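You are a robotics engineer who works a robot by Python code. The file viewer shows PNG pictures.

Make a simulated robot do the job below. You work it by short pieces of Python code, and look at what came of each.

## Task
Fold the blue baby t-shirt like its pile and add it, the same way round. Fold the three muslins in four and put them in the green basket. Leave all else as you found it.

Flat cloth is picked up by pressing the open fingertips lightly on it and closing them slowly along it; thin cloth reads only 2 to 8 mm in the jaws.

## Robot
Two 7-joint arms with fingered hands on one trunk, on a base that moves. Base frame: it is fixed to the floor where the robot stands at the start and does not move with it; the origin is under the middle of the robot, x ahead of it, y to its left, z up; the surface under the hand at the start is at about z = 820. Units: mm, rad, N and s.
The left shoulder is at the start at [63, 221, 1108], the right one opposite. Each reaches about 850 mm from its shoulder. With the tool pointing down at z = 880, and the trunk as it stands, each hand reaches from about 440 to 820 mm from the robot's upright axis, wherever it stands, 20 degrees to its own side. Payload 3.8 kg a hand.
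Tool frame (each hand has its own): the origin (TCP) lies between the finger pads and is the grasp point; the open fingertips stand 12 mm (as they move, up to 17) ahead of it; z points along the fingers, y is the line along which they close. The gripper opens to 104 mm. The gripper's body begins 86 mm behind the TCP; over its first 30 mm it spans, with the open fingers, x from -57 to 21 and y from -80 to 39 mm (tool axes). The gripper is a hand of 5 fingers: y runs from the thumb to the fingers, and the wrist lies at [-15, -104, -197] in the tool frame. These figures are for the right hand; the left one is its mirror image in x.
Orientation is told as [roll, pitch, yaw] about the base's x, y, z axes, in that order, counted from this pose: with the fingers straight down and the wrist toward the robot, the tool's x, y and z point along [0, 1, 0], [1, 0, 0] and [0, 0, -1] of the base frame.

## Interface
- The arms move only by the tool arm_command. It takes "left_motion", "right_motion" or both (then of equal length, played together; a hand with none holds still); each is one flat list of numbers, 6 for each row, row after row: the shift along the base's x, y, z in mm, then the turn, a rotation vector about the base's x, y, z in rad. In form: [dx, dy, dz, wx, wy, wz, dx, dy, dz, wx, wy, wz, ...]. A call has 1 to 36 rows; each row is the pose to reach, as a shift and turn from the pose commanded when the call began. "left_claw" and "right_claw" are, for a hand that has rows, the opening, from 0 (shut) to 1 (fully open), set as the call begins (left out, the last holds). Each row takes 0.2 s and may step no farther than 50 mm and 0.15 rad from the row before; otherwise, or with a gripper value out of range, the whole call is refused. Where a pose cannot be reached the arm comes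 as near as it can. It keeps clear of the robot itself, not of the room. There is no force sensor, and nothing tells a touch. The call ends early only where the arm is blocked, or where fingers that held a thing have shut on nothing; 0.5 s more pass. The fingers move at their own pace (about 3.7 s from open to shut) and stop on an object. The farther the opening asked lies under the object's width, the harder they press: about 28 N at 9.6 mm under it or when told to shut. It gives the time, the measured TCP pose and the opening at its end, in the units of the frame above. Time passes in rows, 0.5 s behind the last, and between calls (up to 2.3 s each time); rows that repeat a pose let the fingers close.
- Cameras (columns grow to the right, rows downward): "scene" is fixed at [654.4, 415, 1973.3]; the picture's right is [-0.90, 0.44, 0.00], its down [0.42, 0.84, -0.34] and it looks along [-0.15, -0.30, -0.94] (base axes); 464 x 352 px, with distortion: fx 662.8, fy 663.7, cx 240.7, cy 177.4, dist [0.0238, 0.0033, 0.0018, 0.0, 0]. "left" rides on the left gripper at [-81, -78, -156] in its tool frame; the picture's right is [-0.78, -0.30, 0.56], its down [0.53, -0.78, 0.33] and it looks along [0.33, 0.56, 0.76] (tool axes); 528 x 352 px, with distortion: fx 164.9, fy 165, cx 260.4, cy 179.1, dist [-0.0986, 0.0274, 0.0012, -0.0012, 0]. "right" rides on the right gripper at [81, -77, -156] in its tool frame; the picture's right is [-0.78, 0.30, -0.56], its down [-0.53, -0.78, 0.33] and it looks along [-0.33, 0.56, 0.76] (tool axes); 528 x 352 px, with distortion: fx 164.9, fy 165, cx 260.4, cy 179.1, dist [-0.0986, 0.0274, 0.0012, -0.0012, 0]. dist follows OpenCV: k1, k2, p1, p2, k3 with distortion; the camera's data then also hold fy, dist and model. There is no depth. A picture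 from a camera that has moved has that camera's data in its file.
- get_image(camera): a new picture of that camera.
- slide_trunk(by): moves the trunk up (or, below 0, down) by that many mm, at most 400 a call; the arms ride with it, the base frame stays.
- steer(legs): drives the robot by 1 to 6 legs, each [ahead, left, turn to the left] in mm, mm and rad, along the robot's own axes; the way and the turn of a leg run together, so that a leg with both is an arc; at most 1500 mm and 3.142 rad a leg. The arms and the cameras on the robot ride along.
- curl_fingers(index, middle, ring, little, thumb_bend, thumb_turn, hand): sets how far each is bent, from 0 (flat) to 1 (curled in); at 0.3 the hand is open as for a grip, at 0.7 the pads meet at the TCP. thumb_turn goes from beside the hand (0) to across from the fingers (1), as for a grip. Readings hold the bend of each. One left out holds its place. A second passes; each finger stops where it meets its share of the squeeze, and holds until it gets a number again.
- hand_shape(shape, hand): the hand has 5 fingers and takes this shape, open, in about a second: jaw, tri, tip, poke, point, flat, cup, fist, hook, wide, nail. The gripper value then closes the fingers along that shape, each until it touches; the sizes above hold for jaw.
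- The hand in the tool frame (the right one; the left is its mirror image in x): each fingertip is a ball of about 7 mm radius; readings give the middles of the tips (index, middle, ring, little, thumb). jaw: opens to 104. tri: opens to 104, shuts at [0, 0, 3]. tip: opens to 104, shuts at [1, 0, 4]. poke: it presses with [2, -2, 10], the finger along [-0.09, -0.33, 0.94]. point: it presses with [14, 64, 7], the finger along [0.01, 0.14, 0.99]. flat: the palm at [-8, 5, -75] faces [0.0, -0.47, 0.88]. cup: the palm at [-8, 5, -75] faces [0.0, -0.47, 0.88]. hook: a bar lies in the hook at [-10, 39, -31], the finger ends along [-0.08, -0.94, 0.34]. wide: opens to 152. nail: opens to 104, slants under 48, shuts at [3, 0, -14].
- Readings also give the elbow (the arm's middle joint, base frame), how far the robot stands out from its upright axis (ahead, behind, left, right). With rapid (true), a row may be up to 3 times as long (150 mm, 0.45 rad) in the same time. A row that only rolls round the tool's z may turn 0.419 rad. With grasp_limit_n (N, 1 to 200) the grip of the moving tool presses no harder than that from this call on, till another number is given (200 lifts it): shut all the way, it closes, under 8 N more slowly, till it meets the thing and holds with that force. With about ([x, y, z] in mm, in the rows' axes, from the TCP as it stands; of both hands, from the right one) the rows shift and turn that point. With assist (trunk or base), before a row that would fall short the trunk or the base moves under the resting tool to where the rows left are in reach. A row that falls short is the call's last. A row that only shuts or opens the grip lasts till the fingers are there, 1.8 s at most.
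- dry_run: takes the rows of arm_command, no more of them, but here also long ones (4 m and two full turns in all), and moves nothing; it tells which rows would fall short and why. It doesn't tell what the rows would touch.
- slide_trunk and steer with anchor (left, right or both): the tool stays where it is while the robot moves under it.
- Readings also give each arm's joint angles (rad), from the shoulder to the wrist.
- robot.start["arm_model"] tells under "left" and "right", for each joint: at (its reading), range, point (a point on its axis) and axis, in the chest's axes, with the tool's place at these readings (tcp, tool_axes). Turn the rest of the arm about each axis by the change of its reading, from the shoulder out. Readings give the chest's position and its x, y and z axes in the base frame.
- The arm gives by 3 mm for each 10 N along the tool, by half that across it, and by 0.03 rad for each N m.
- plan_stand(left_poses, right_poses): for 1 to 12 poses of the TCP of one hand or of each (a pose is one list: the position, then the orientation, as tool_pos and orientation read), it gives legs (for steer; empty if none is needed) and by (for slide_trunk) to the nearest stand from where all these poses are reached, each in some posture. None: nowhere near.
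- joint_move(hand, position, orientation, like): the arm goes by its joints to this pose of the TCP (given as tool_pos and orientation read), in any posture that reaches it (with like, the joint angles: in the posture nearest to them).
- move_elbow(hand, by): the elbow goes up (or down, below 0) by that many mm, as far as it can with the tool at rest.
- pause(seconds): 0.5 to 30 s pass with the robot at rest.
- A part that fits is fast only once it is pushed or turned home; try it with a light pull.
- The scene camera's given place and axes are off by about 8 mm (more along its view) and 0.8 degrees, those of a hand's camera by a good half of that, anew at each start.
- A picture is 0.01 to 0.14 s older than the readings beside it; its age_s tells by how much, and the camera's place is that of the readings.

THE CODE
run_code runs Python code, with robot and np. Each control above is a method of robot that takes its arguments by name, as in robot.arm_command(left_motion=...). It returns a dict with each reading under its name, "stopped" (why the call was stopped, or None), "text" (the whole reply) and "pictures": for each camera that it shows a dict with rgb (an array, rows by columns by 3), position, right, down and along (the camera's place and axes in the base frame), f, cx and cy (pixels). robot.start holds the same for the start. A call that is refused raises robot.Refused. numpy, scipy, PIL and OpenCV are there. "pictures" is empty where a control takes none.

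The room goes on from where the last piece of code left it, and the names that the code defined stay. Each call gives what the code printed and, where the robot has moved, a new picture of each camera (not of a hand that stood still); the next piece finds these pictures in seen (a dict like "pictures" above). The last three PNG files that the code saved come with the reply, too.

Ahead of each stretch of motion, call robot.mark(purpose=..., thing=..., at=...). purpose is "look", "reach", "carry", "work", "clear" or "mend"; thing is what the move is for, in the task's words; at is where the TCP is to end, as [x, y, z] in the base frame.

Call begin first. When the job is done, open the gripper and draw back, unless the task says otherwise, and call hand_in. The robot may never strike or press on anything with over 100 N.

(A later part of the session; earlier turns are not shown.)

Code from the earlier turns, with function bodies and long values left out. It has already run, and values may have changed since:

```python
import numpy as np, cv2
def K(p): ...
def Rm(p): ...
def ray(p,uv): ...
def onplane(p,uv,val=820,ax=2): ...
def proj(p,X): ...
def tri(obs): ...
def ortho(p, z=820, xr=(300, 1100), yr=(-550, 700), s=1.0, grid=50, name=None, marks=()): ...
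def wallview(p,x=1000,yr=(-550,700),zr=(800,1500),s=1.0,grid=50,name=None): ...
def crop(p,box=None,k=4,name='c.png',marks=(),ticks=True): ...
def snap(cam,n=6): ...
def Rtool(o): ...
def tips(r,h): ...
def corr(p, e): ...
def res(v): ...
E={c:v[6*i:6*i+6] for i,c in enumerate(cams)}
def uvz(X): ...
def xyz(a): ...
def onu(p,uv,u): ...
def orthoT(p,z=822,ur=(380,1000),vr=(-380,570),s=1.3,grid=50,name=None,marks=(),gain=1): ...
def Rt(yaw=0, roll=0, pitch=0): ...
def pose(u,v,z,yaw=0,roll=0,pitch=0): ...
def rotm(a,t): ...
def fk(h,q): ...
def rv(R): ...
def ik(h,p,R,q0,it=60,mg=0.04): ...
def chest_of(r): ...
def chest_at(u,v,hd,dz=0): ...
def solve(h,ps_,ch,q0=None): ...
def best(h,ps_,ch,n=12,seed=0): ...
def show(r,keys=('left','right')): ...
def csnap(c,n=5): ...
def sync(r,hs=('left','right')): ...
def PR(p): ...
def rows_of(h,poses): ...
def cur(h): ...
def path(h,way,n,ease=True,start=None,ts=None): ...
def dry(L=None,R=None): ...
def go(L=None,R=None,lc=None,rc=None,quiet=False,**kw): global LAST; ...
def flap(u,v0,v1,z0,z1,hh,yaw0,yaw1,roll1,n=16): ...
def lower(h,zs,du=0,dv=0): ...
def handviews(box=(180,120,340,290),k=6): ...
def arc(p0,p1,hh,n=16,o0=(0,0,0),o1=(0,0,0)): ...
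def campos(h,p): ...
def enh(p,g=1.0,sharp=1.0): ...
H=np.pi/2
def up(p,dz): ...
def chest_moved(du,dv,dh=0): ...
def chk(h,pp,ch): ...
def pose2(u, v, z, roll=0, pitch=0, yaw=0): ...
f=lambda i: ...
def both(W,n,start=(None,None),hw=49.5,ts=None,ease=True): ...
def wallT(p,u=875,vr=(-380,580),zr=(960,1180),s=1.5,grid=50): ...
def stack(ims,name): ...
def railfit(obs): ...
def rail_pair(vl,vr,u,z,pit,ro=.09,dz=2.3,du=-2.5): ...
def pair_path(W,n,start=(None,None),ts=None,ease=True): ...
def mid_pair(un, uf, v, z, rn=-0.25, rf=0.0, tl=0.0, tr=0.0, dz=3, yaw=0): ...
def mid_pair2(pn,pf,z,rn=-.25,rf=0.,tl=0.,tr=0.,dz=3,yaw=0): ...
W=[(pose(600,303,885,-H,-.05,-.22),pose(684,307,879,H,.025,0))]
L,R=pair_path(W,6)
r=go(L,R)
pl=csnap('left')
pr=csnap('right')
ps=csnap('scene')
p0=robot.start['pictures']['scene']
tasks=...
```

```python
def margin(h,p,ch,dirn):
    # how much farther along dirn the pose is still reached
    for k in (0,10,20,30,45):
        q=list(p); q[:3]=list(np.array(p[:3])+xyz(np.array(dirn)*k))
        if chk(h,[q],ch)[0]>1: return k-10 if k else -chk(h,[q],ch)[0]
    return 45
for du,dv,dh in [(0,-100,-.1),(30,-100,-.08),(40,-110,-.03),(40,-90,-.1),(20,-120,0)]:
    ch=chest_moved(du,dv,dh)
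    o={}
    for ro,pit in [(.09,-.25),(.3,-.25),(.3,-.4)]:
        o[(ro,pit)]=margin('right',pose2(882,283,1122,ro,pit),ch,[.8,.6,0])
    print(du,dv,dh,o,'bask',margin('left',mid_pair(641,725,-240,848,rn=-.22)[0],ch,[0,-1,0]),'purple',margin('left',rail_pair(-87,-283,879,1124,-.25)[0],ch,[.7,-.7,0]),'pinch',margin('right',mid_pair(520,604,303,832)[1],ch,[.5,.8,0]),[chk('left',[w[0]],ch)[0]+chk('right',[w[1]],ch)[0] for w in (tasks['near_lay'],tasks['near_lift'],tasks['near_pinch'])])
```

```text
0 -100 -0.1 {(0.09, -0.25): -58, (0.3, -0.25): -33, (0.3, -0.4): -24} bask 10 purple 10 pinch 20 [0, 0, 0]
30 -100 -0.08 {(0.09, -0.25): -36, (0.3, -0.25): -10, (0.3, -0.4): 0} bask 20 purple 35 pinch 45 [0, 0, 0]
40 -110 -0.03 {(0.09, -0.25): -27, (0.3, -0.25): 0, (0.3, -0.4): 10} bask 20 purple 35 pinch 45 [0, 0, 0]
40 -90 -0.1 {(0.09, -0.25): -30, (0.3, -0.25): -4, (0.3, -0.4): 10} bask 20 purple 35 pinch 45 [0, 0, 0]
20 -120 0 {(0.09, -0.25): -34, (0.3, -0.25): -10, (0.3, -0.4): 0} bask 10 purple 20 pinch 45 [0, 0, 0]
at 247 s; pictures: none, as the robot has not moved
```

```python
for du,dv,dh in [(10,-80,0),(10,-100,0),(15,-90,-.03),(15,-70,-.06),(20,-80,-.03),(0,-80,0)]:
    ch=chest_moved(du,dv,dh)
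    print(du,dv,dh,'pinkR',[margin('right',pose2(882,283,1122,ro,pit),ch,[.8,.6,0]) for ro,pit in [(.09,-.25),(.25,-.35),(.35,-.4)]],
      'bask',[margin('left',mid_pair(641,725,-240,848,rn=-.22,tl=tl)[0],ch,[0,-1,0]) for tl in (0,-.15,-.3)],
      'purpleL',[margin('left',pose2(877,-87,1126,-ro,pit),ch,[.7,-.7,0]) for ro,pit in [(.09,-.25),(.25,-.35),(.35,-.4)]])
```

```text
10 -80 0 pinkR [-14, 10, 35] bask [-34, -4, 10] purpleL [-12, 10, 35]
10 -100 0 pinkR [-25, 0, 10] bask [-7, 10, 35] purpleL [-2, 35, 45]
15 -90 -0.03 pinkR [-23, 0, 20] bask [-5, 10, 35] purpleL [0, 35, 45]
15 -70 -0.06 pinkR [-18, 10, 20] bask [-25, 0, 20] purpleL [-2, 35, 45]
20 -80 -0.03 pinkR [-15, 10, 35] bask [-25, 10, 35] purpleL [0, 35, 45]
0 -80 0 pinkR [-19, 0, 20] bask [-45, -9, 0] purpleL [-17, 10, 20]
at 247 s; pictures: none, as the robot has not moved
```

```python
def hold_pair(un,v,z,sep=84,tl=-.05,tr=.025,rn=-.22,rf=0.,dv=2):
    return pose(un,v-dv,z+3,-H,tl,rn),pose(un+sep,v+dv,z-3,H,tr,rf)
W=[hold_pair(602,303,950),hold_pair(630,280,1005),hold_pair(650,230,1025)]
L,R=pair_path(W,12)
d=dry(L,R)
if 'every row' in d['text']:
    r=go(L,R)
    pl=csnap('left');pr=csnap('right')
    for p,n,b in ((pl,'a.png',(160,90,400,352)),(pr,'b.png',(40,110,330,352))):
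        q=dict(p);q['rgb']=(255*(p['rgb']/255.)**.7).astype(np.uint8);crop(q,b,4,n)
```

```text
every row is in reach
left fingertips at the last pose, as now bent (base frame): [[664.0, 155.0, 1023.0], [679.0, 157.0, 1027.0], [696.0, 161.0, 1033.0], [707.0, 159.0, 1049.0], [667.0, 168.0, 1028.0]]
right fingertips at the last pose, as now bent (base frame): [[747.0, 168.0, 1018.0], [765.0, 163.0, 1017.0], [780.0, 159.0, 1022.0], [796.0, 161.0, 1034.0], [752.0, 154.0, 1019.0]]
left at [ 650.7  228.  1027.1] err [ 0.7  0.  -0.9] rot [ 0.008 -0.001 -0.002] w 2.9 q [ 1.37  0.79 -1.24  1.82  1.72 -1.09 -0.8 ] elb [ 397.  574. 1165.]
right at [ 734.5  231.2 1021.9] err [ 0.5 -0.8 -0.1] rot [ 0.001  0.001 -0.004] w 0.0 q [ 1.44  0.31 -1.23  1.17  1.71 -1.23 -0.72] elb [ 522. -111. 1167.]
at 251 s; pictures: scene, right, left, a.png, b.png
```

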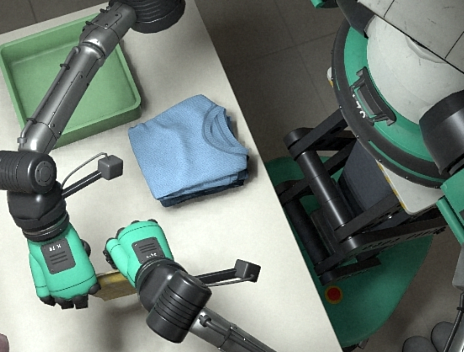

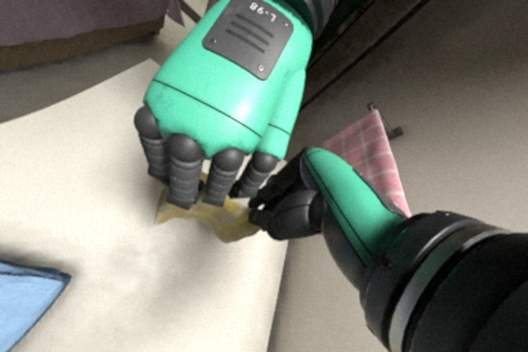

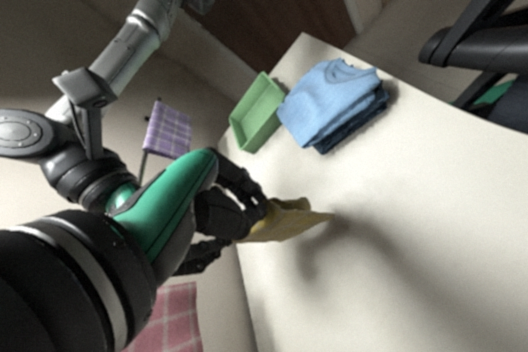

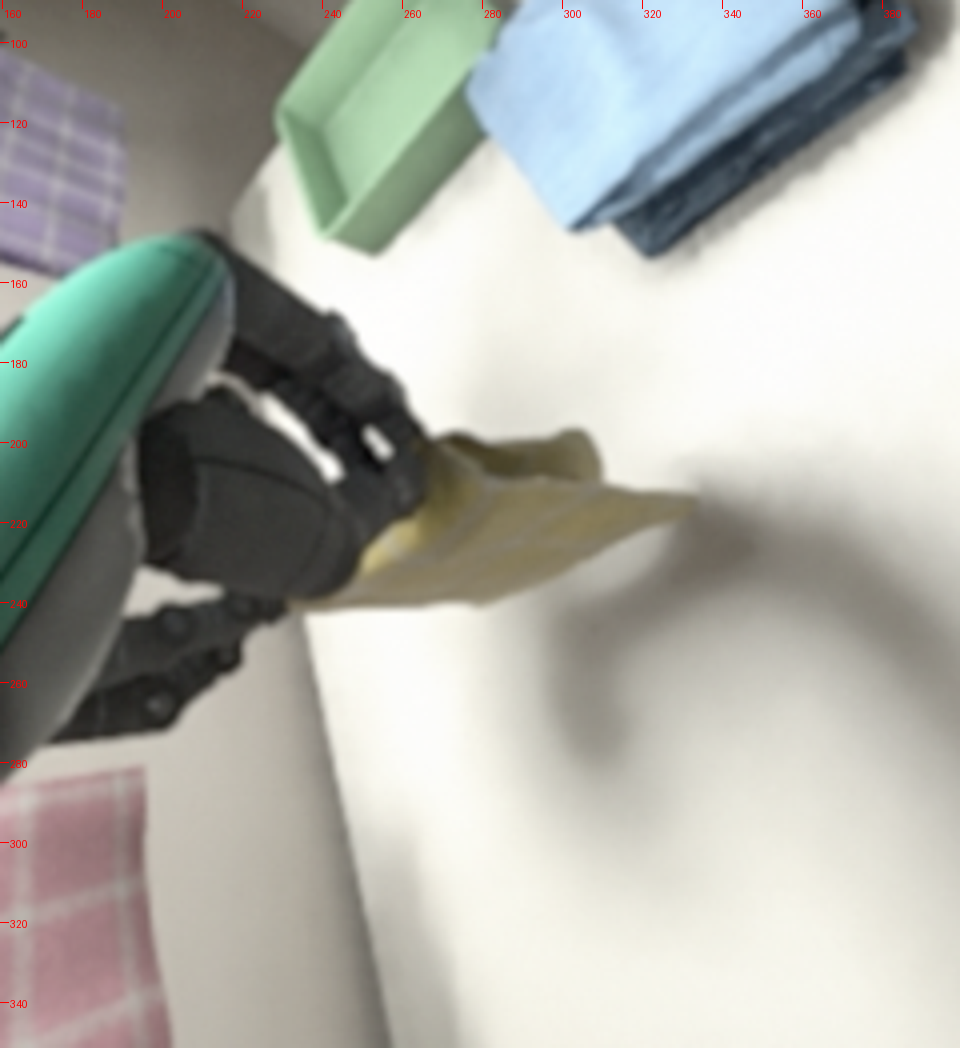

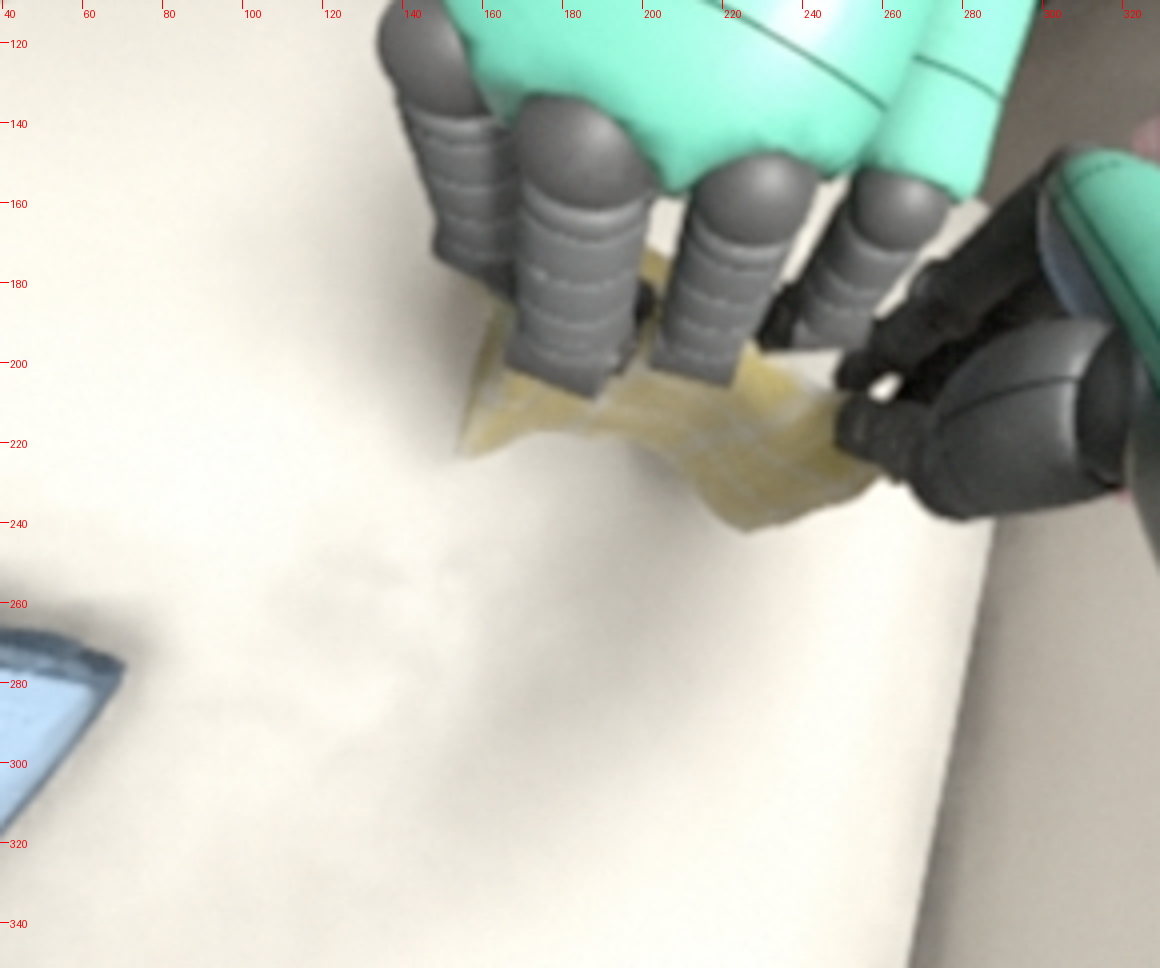

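```python
robot.mark(purpose='carry',thing='yellow muslin',at=[float(x) for x in xyz([725,-240,848])])
r=robot.steer(legs=[[8,-91,-.03]]);LAST=r;sync(r);show(r);print(r['robot x, y, heading'],uvz(list(r['robot x, y, heading'][:2])+[0]))
ps=csnap('scene')
orthoT(ps,868,(520,850),(-360,-30),s=3,grid=25,name='a.png')
orthoT(corr(robot.start['pictures']['scene'],E['scene']),824,(520,850),(-360,-30),s=3,grid=25,name='b.png')
```

```text
t 252.5 stopped None
left [ 668.   125.8 1027.7] [ 0.222 -0.049 -1.694] w 2.9 q [ 1.37  0.8  -1.23  1.82  1.72 -1.09 -0.8 ] elb [ 424.  479. 1164.]
right [ 751.4  127.  1021.8] [ 0.002 -0.024  1.443] w 0.0 q [ 1.44  0.31 -1.23  1.17  1.71 -1.23 -0.72] elb [ 529. -210. 1167.]
[201.2, 37.3, -0.033] [196.922  55.627   0.   ]
at 254 s; pictures: scene, right, left, a.png, b.png
```

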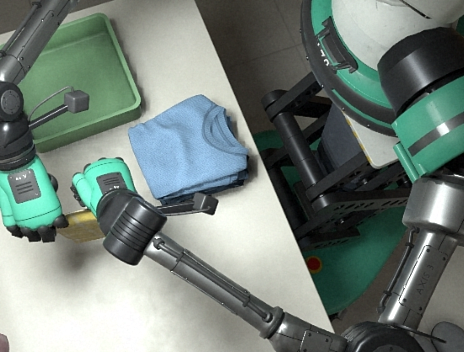

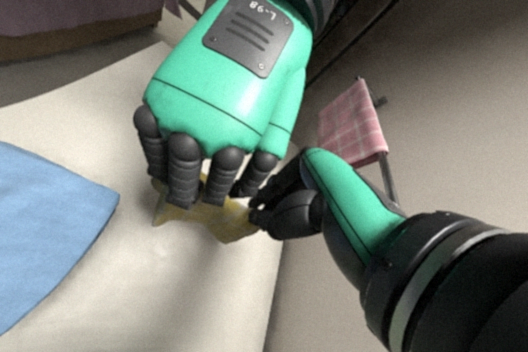

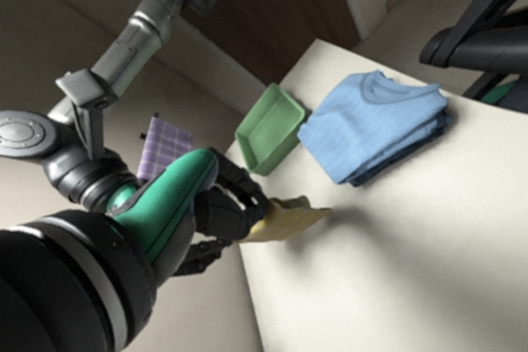

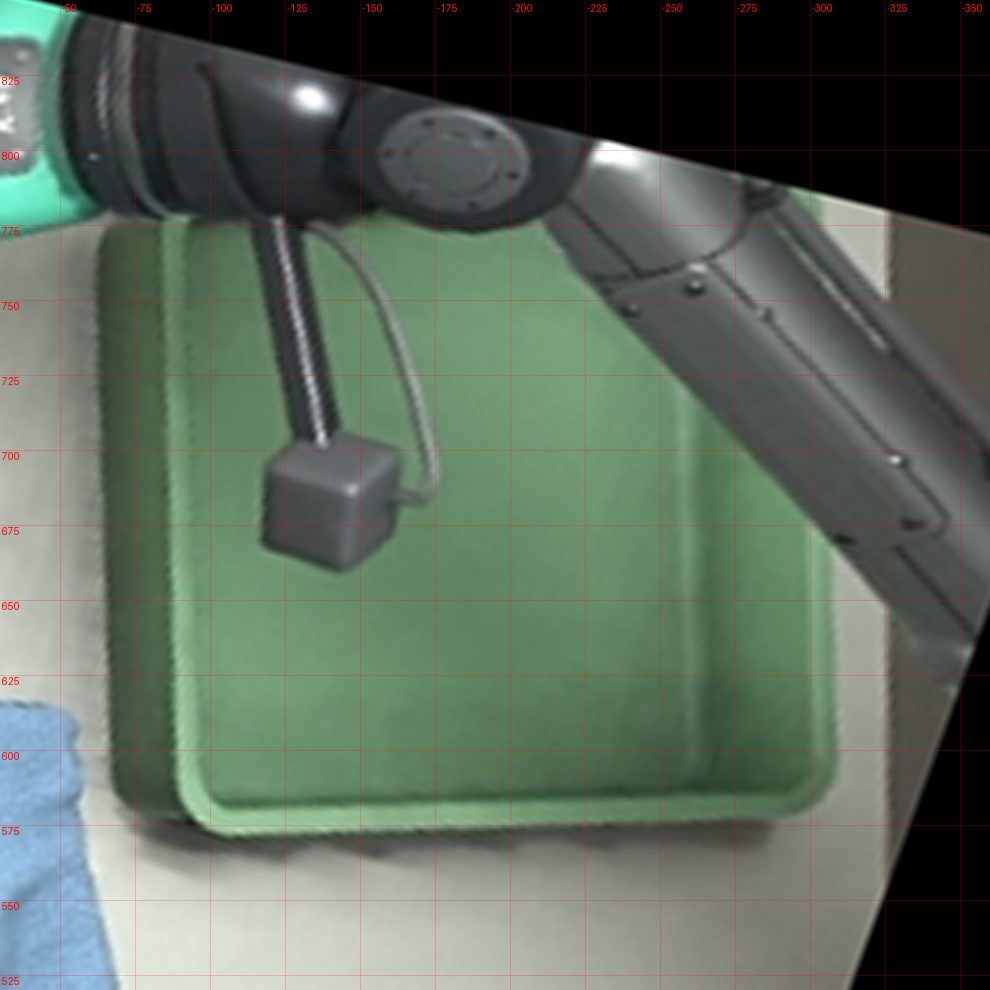

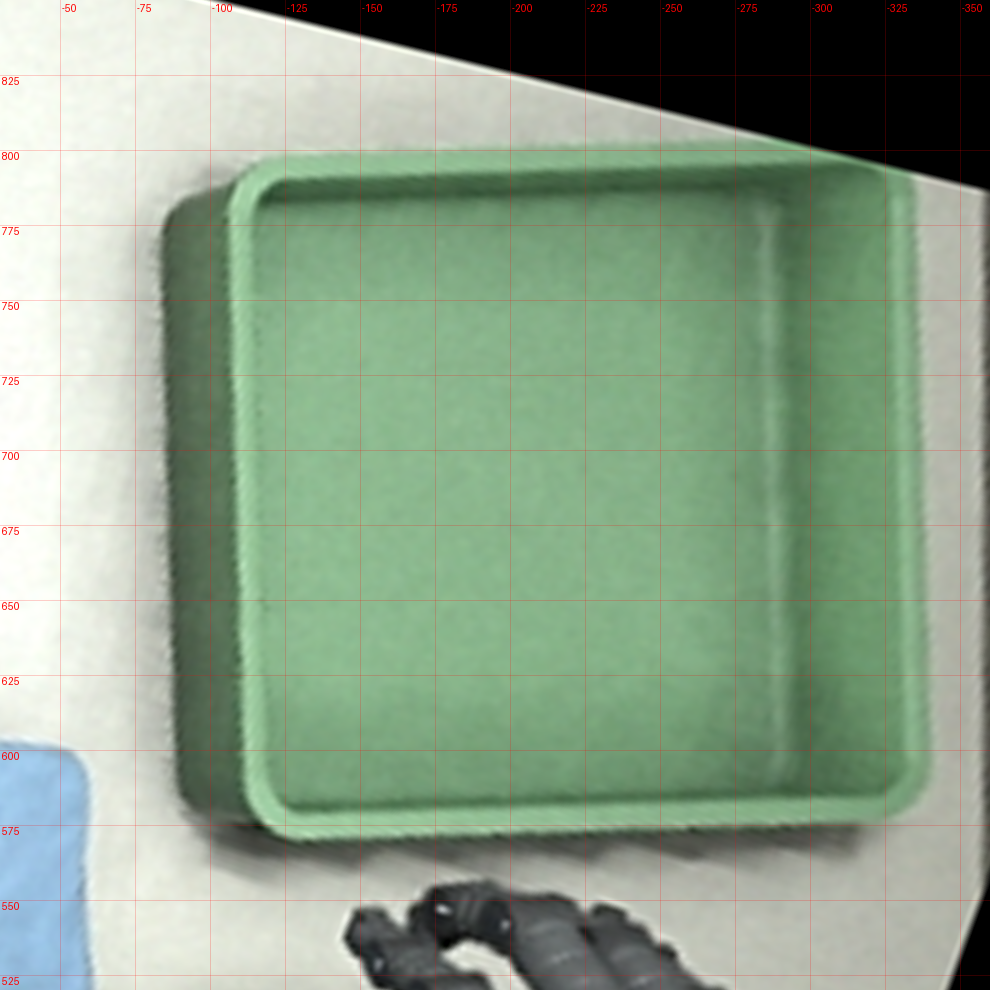

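```python
W=[hold_pair(655,0,1025),hold_pair(637,-85,1008),hold_pair(634,-111,985),hold_pair(634,-119,948),hold_pair(634,-160,914,tl=-.08),hold_pair(634,-205,878,tl=-.1),hold_pair(634,-238,851,tl=-.12)]
L,R=pair_path(W,24,ts=[.2,.36,.46,.57,.71,.86,1])
d=dry(L,R)
W3=[hold_pair(634,-241,851,tl=-.14),hold_pair(634,-249,858,tl=-.18),hold_pair(634,-252,885,tl=-.2)]
L3,R3=pair_path(W3,7,start=(L[-1],R[-1]),ts=[.35,.7,1],ease=False)
d2=dry(L+L3,R+R3)
```

```text
every row is in reach
left fingertips at the last pose, as now bent (base frame): [[604.0, -311.0, 850.0], [619.0, -309.0, 854.0], [636.0, -304.0, 860.0], [647.0, -305.0, 876.0], [607.0, -298.0, 854.0]]
right fingertips at the last pose, as now bent (base frame): [[687.0, -298.0, 844.0], [705.0, -302.0, 843.0], [720.0, -305.0, 848.0], [736.0, -304.0, 860.0], [692.0, -311.0, 845.0]]
every row is in reach
left fingertips at the last pose, as now bent (base frame): [[602.0, -325.0, 885.0], [618.0, -323.0, 889.0], [635.0, -317.0, 894.0], [645.0, -317.0, 910.0], [606.0, -312.0, 888.0]]
right fingertips at the last pose, as now bent (base frame): [[686.0, -312.0, 878.0], [704.0, -316.0, 877.0], [719.0, -319.0, 882.0], [735.0, -318.0, 894.0], [691.0, -325.0, 879.0]]
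at 254 s; pictures: scene
```

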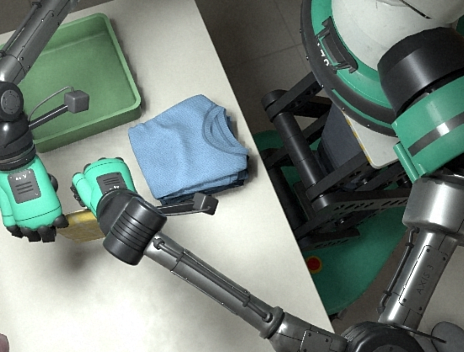

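```python
W=[hold_pair(662,0,1028),hold_pair(645,-82,1012),hold_pair(635,-111,985),hold_pair(634,-119,948),hold_pair(634,-160,914,tl=-.08),hold_pair(634,-205,878,tl=-.1),hold_pair(634,-238,852,tl=-.12)]
L,R=pair_path(W,24,ts=[.2,.36,.46,.57,.71,.86,1])
d=dry(L,R)
if 'every row' in d['text']:
    r=go(L,R)
    pl=csnap('left');pr=csnap('right');ps=csnap('scene')
    for p,n,b in ((pl,'a.png',(160,90,400,352)),(pr,'b.png',(40,110,330,352))):
        q=dict(p);q['rgb']=(255*(p['rgb']/255.)**.7).astype(np.uint8);crop(q,b,4,n)
    crop(ps,(0,0,180,180),5,'c.png')
```

```text
every row is in reach
left fingertips at the last pose, as now bent (base frame): [[604.0, -311.0, 851.0], [619.0, -309.0, 855.0], [636.0, -304.0, 861.0], [647.0, -305.0, 877.0], [607.0, -298.0, 855.0]]
right fingertips at the last pose, as now bent (base frame): [[687.0, -298.0, 845.0], [705.0, -302.0, 844.0], [720.0, -305.0, 849.0], [736.0, -304.0, 861.0], [692.0, -311.0, 846.0]]
left at [ 634.9 -241.6  855.6] err [ 0.9 -1.6  0.6] rot [-0.    -0.005 -0.002] w 2.2 q [ 1.18 -0.3  -1.55  0.94  1.25 -0.65 -0.5 ] elb [ 465.  179. 1094.]
right at [ 717.  -238.4  848.5] err [-1.  -2.4 -0.5] rot [ 0.005 -0.    -0.002] w 0.0 q [ 1.    0.98 -1.08  1.17  1.97 -1.3  -1.54] elb [ 412. -382. 1115.]
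at 260 s; pictures: scene, right, left, a.png, b.png, c.png
```

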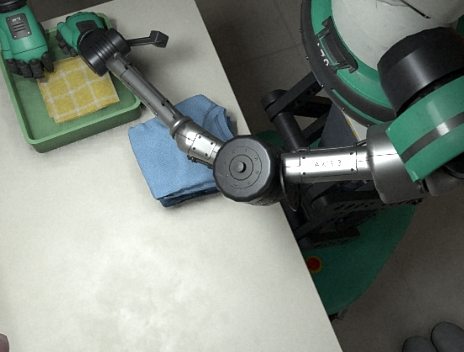

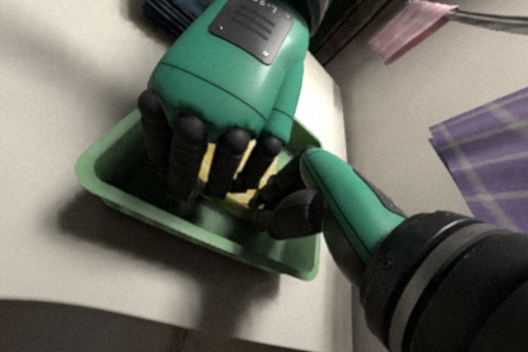

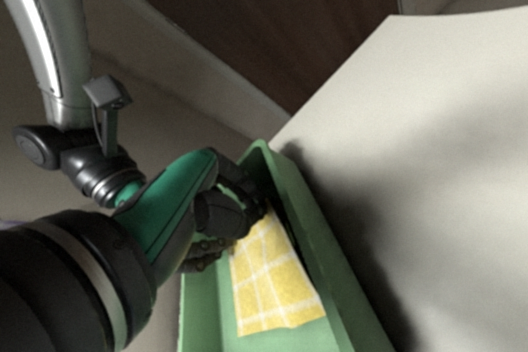

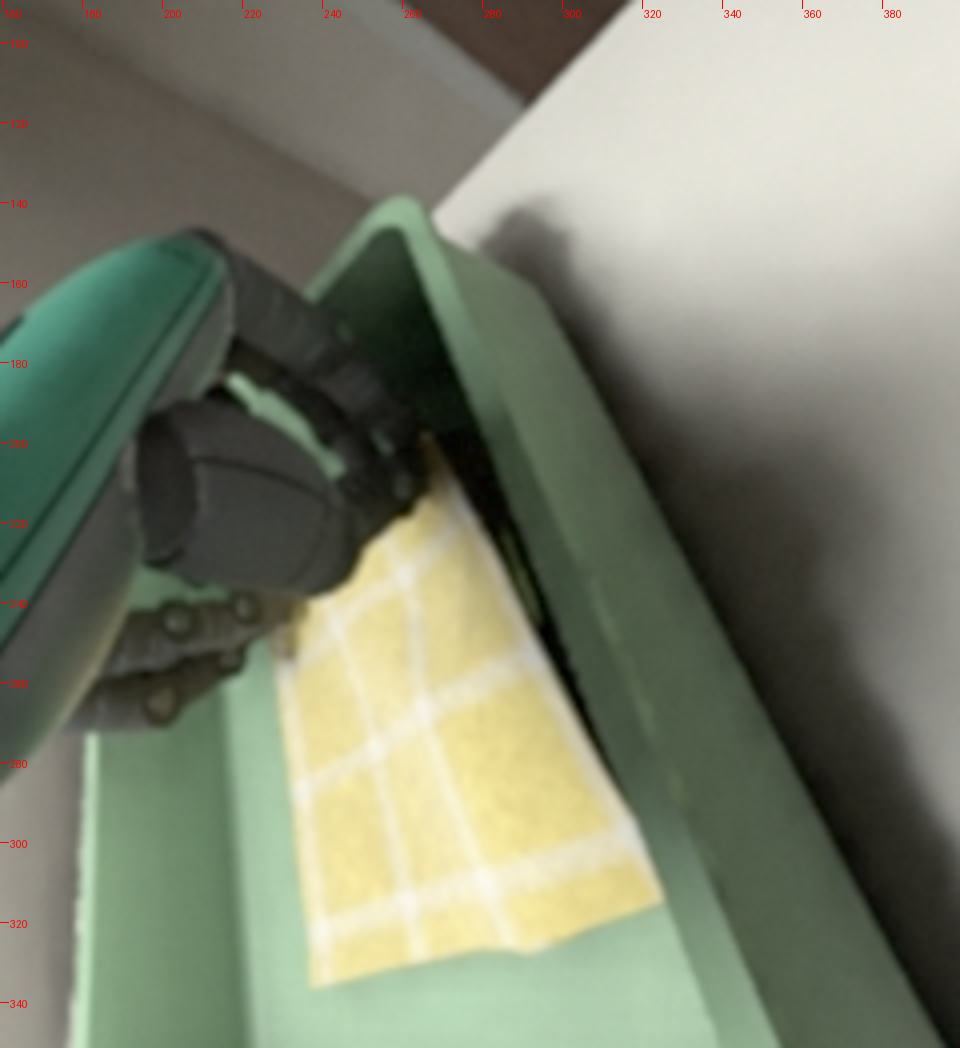

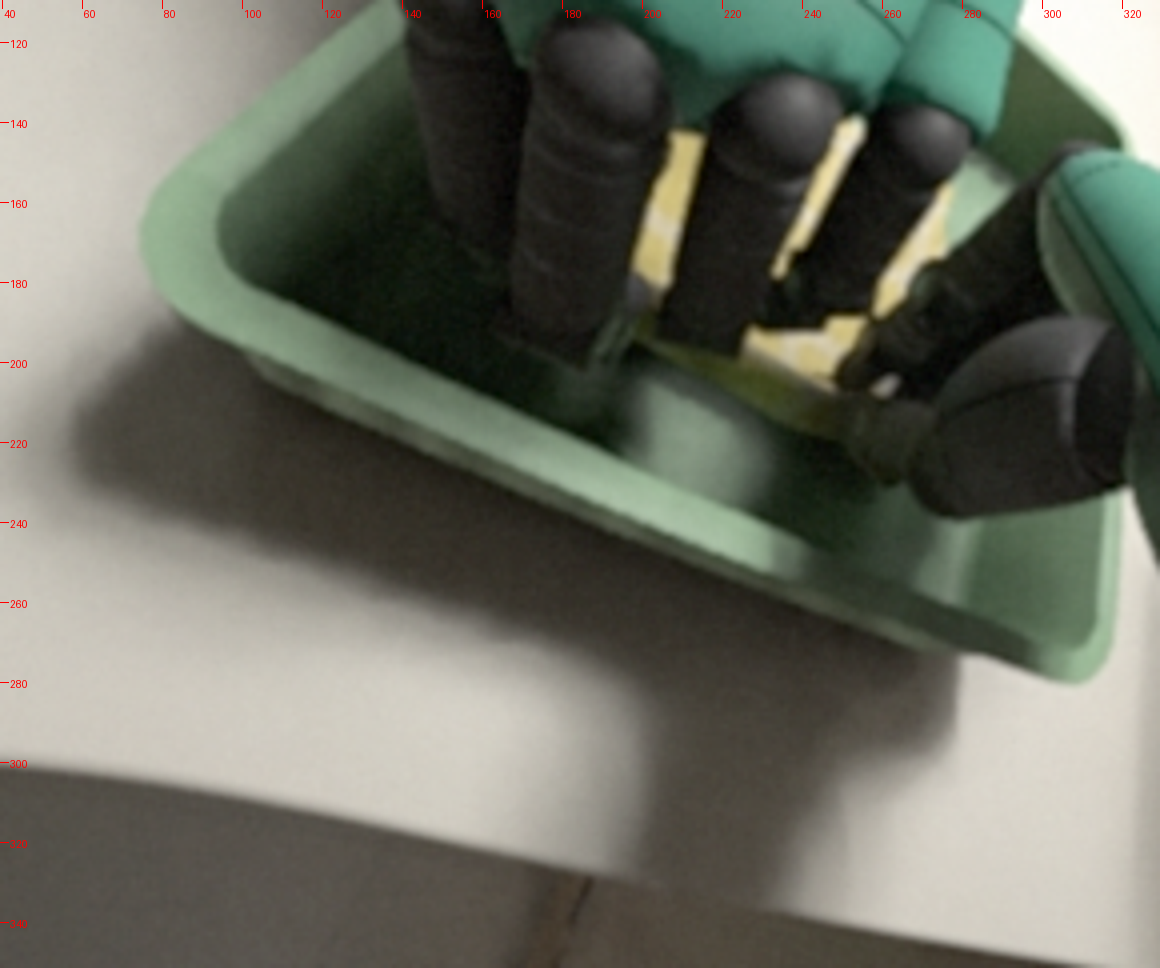

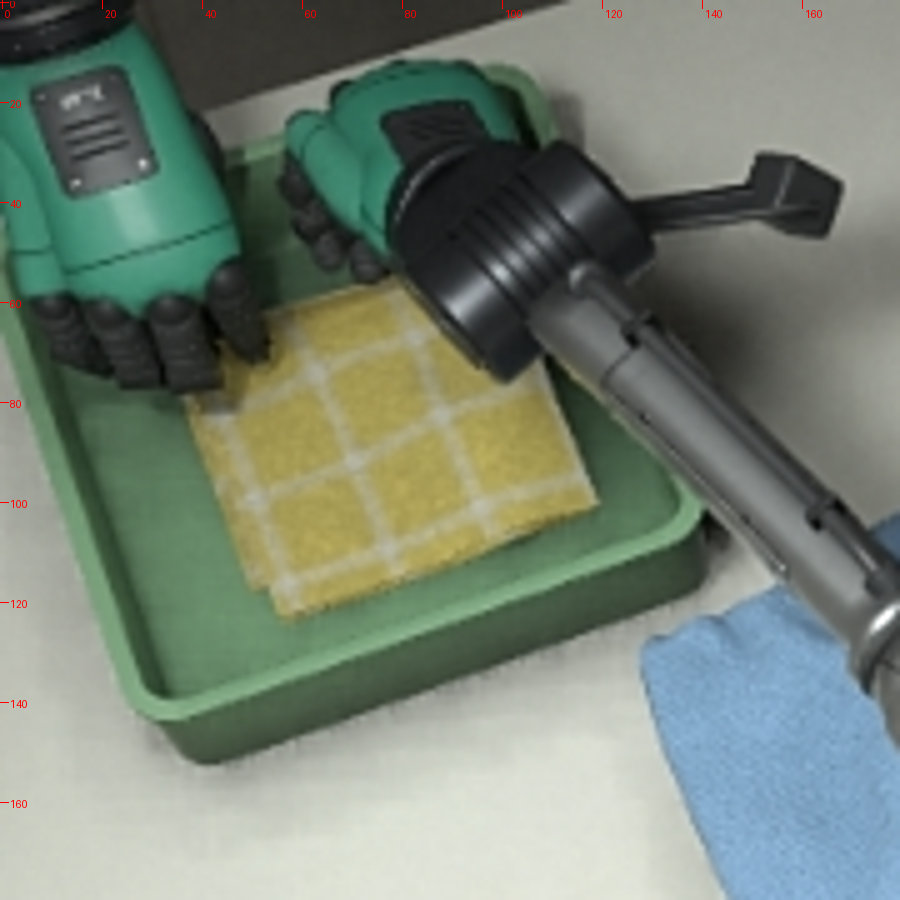

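```python
W3=[hold_pair(634,-239,851,tl=-.13,tr=0),hold_pair(634,-246,857,tl=-.16,tr=-.04),hold_pair(633,-246,885,tl=-.17,tr=-.04),hold_pair(630,-235,915,tl=-.15,tr=-.02)]
robot.mark(purpose='clear',thing='yellow muslin',at=[float(x) for x in W3[-1][1][:3]])
L,R=pair_path(W3,8,ts=[.3,.58,.8,1],ease=False)
d=dry(L,R)
if 'every row' in d['text']:
    r=go(L,R,lc=.18,rc=.18)
    pl=csnap('left');pr=csnap('right');ps=csnap('scene')
    q=dict(pl);q['rgb']=(255*(pl['rgb']/255.)**.7).astype(np.uint8);crop(q,(160,90,400,352),4,'a.png')
    orthoT(ps,830,(560,810),(-320,-60),s=3.5,grid=25,name='c.png')
    wallT(pr,877,(-400,0),(950,1180),s=2.5,grid=25).save('b.png')
```

```text
every row is in reach
left fingertips at the last pose, as now bent (base frame): [[599.0, -308.0, 914.0], [615.0, -305.0, 918.0], [632.0, -300.0, 924.0], [643.0, -301.0, 940.0], [603.0, -294.0, 918.0]]
right fingertips at the last pose, as now bent (base frame): [[684.0, -294.0, 908.0], [701.0, -299.0, 907.0], [716.0, -302.0, 912.0], [732.0, -300.0, 924.0], [689.0, -307.0, 909.0]]
left at [ 629.7 -238.2  917.9] err [-0.3 -1.2 -0.1] rot [-0.    -0.002 -0.004] w 18.6 q [ 1.29 -0.22 -1.52  1.13  1.25 -0.71 -0.37] elb [ 483.  200. 1119.]
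right at [ 714.3 -234.1  912.3] err [ 0.3 -1.1  0.3] rot [ 0.001 -0.    -0.001] w 19.9 q [ 1.11  1.06 -1.1   1.32  1.94 -1.35 -1.39] elb [ 407. -395. 1142.]
at 262 s; pictures: scene, right, left, a.png, c.png, b.png
```

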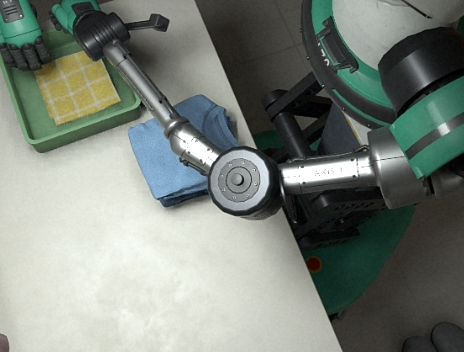

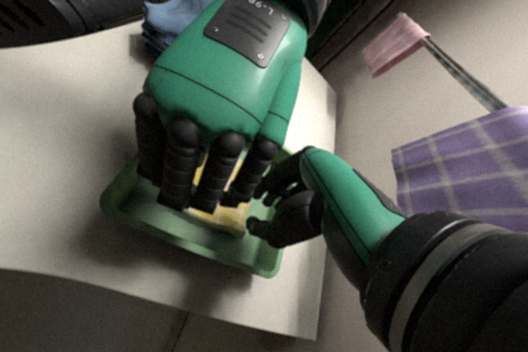

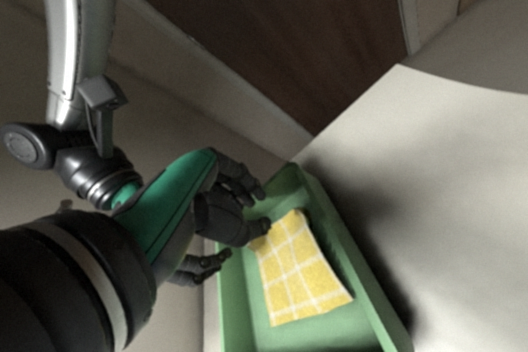

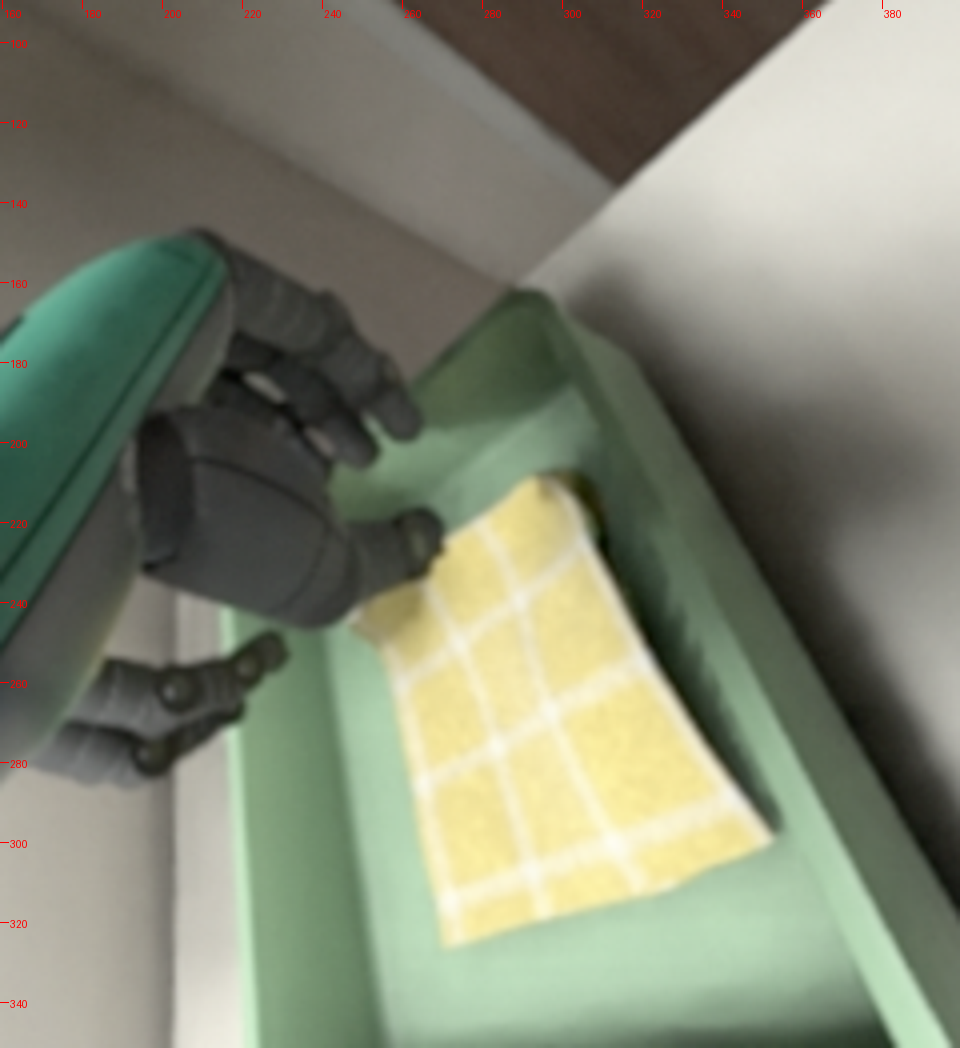

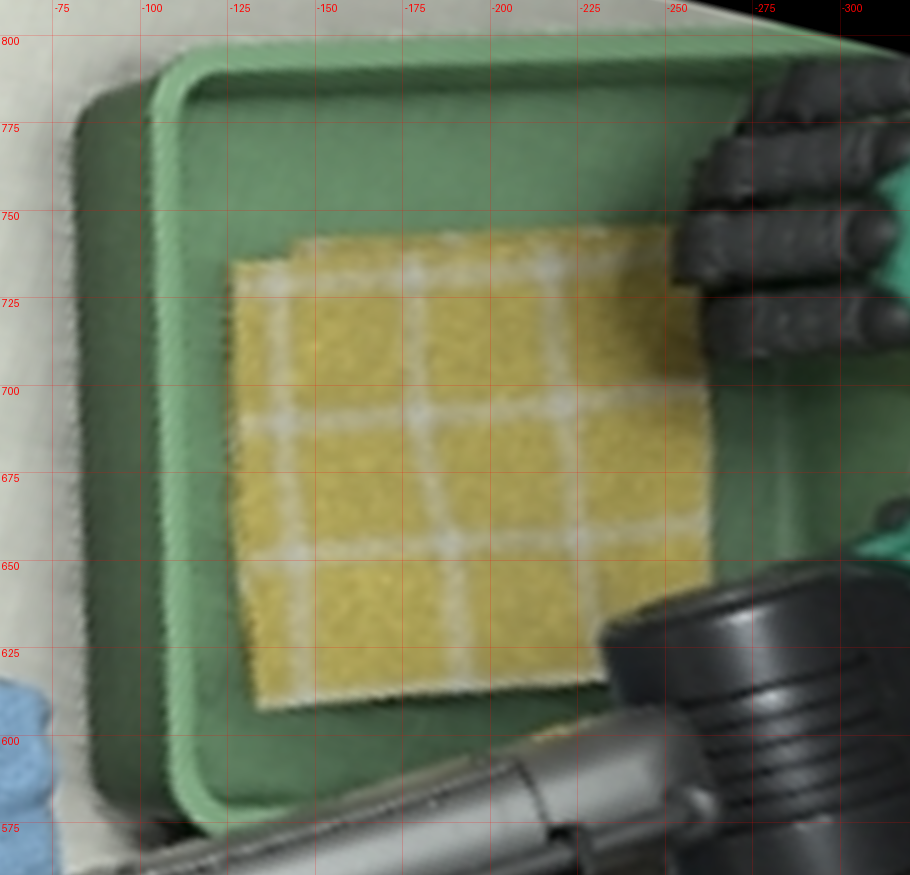

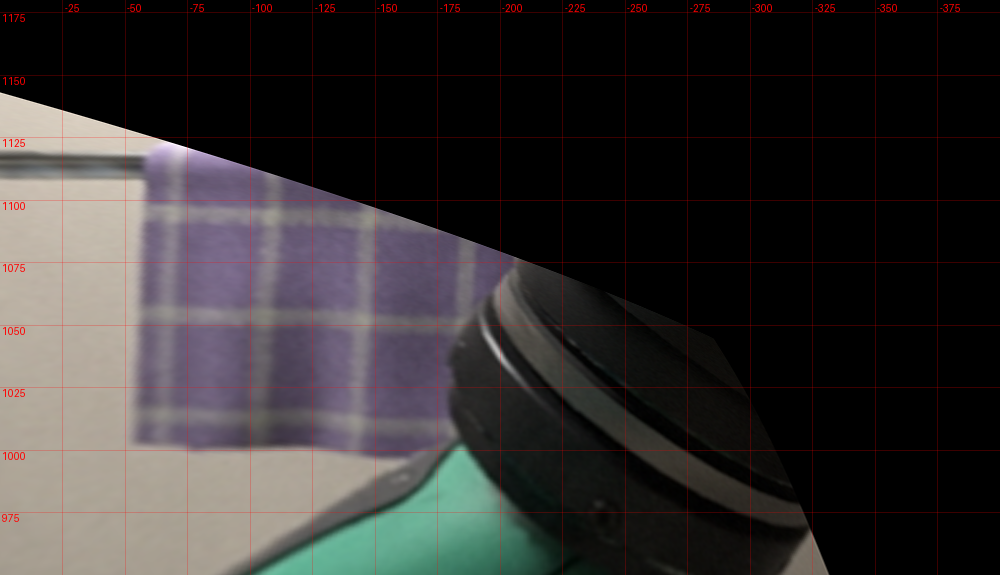

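```python
W=[(pose(635,-160,1000,-1.1,-.12,-.25),pose(712,-265,1000,1.1,0,-.08)),(pose(725,-98,1140,-.35,-.16,-.27),pose(745,-288,1140,.35,.14,-.22)),rail_pair(-85,-289,810,1177,-.27,ro=.18),rail_pair(-85,-289,869,1163,-.27,ro=.18)]
robot.mark(purpose='reach',thing='purple muslin',at=[float(x) for x in rail_pair(-85,-289,879,1123,-.27,ro=.18)[1][:3]])
L,R=pair_path(W,20,ts=[.28,.62,.82,1])
print([round(float(np.linalg.norm(campos('left',a)-campos('right',b)))) for a,b in zip(L,R)])
Ld,Rd=pair_path([rail_pair(-85,-289,879,1122,-.27,ro=.18),rail_pair(-85,-289,878,1165,-.27,ro=.18),rail_pair(-85,-289,865,1200,-.27,ro=.18)],6,start=(L[-1],R[-1]))
d=dry(L+Ld,R+Rd)
if 'every row' in d['text']:
    r=go(L,R,lc=.36,rc=.36)
    pl=csnap('left');pr=csnap('right');ps=csnap('scene')
    orthoT(ps,830,(560,810),(-320,-60),s=3.5,grid=25,name='c.png')
    stack([wallT(pl,877,(-400,0),(980,1180),s=2.8,grid=25),wallT(pr,880,(-400,0),(980,1180),s=2.8,grid=25)],'b.png')
```

```text
[210, 214, 217, 219, 219, 216, 208, 197, 181, 164, 147, 131, 115, 104, 101, 102, 102, 102, 101, 101]
every row is in reach
left fingertips at the last pose, as now bent (base frame): [[867.0, -174.0, 1205.0], [869.0, -157.0, 1202.0], [871.0, -140.0, 1202.0], [872.0, -123.0, 1212.0], [835.0, -164.0, 1195.0]]
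right fingertips at the last pose, as now bent (base frame): [[855.0, -363.0, 1199.0], [853.0, -380.0, 1196.0], [852.0, -397.0, 1197.0], [850.0, -413.0, 1207.0], [822.0, -366.0, 1190.0]]
Traceback (most recent call last):
  File "code94", line 8, in <module>
    r=go(L,R,lc=.36,rc=.36)
  File "code14", line 44, in go
    r=robot.arm_command(**kw); LAST=r
Refused: row 9 steps farther than a row can; nothing moved
at 262 s; pictures: scene
```

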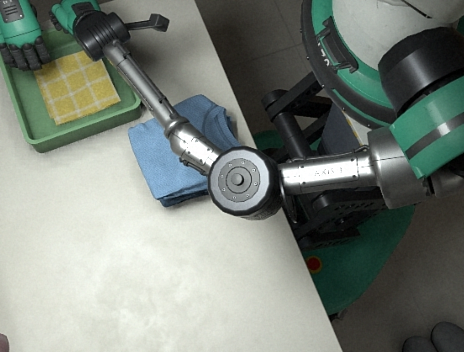

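```python
def steps(h,Pp):
    Q=[cur(h)]+Pp
    return round(max(np.linalg.norm(np.array(a[:3])-b[:3]) for a,b in zip(Q,Q[1:])),1),round(max((PR(a)[1]*PR(b)[1].inv()).magnitude() for a,b in zip(Q,Q[1:])),3)
L,R=pair_path(W,21,ts=[.3,.66,.85,1])
print(steps('left',L),steps('right',R))
d=dry(L,R)
if 'every row' in d['text']:
    r=go(L,R,lc=.36,rc=.36)
    pl=csnap('left');pr=csnap('right');ps=csnap('scene')
    orthoT(ps,830,(560,810),(-320,-60),s=3.5,grid=25,name='c.png')
    stack([wallT(pl,877,(-400,0),(980,1180),s=2.8,grid=25),wallT(pr,880,(-400,0),(980,1180),s=2.8,grid=25)],'b.png')
```

```text
(np.float64(34.6), 0.142) (np.float64(28.2), 0.15)
every row is in reach
left fingertips at the last pose, as now bent (base frame): [[871.0, -174.0, 1168.0], [873.0, -157.0, 1165.0], [875.0, -140.0, 1165.0], [876.0, -123.0, 1175.0], [839.0, -165.0, 1158.0]]
right fingertips at the last pose, as now bent (base frame): [[859.0, -364.0, 1162.0], [857.0, -380.0, 1159.0], [856.0, -398.0, 1160.0], [854.0, -414.0, 1170.0], [826.0, -367.0, 1153.0]]
left at [ 866.5  -85.9 1165.3] err [-0.  -0.9  0. ] rot [-0.002  0.003  0.   ] w 35.2 q [ 1.81 -0.21 -1.46  0.76  0.96 -1.07  1.08] elb [ 496.  203. 1266.]
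right at [ 871.  -289.6 1160.9] err [-0.5 -0.6  0.2] rot [-0.    -0.001  0.   ] w 37.2 q [ 1.42  1.07 -0.94  1.37  1.26 -1.04  0.33] elb [ 418. -398. 1196.]
at 267 s; pictures: scene, right, left, c.png, b.png
```

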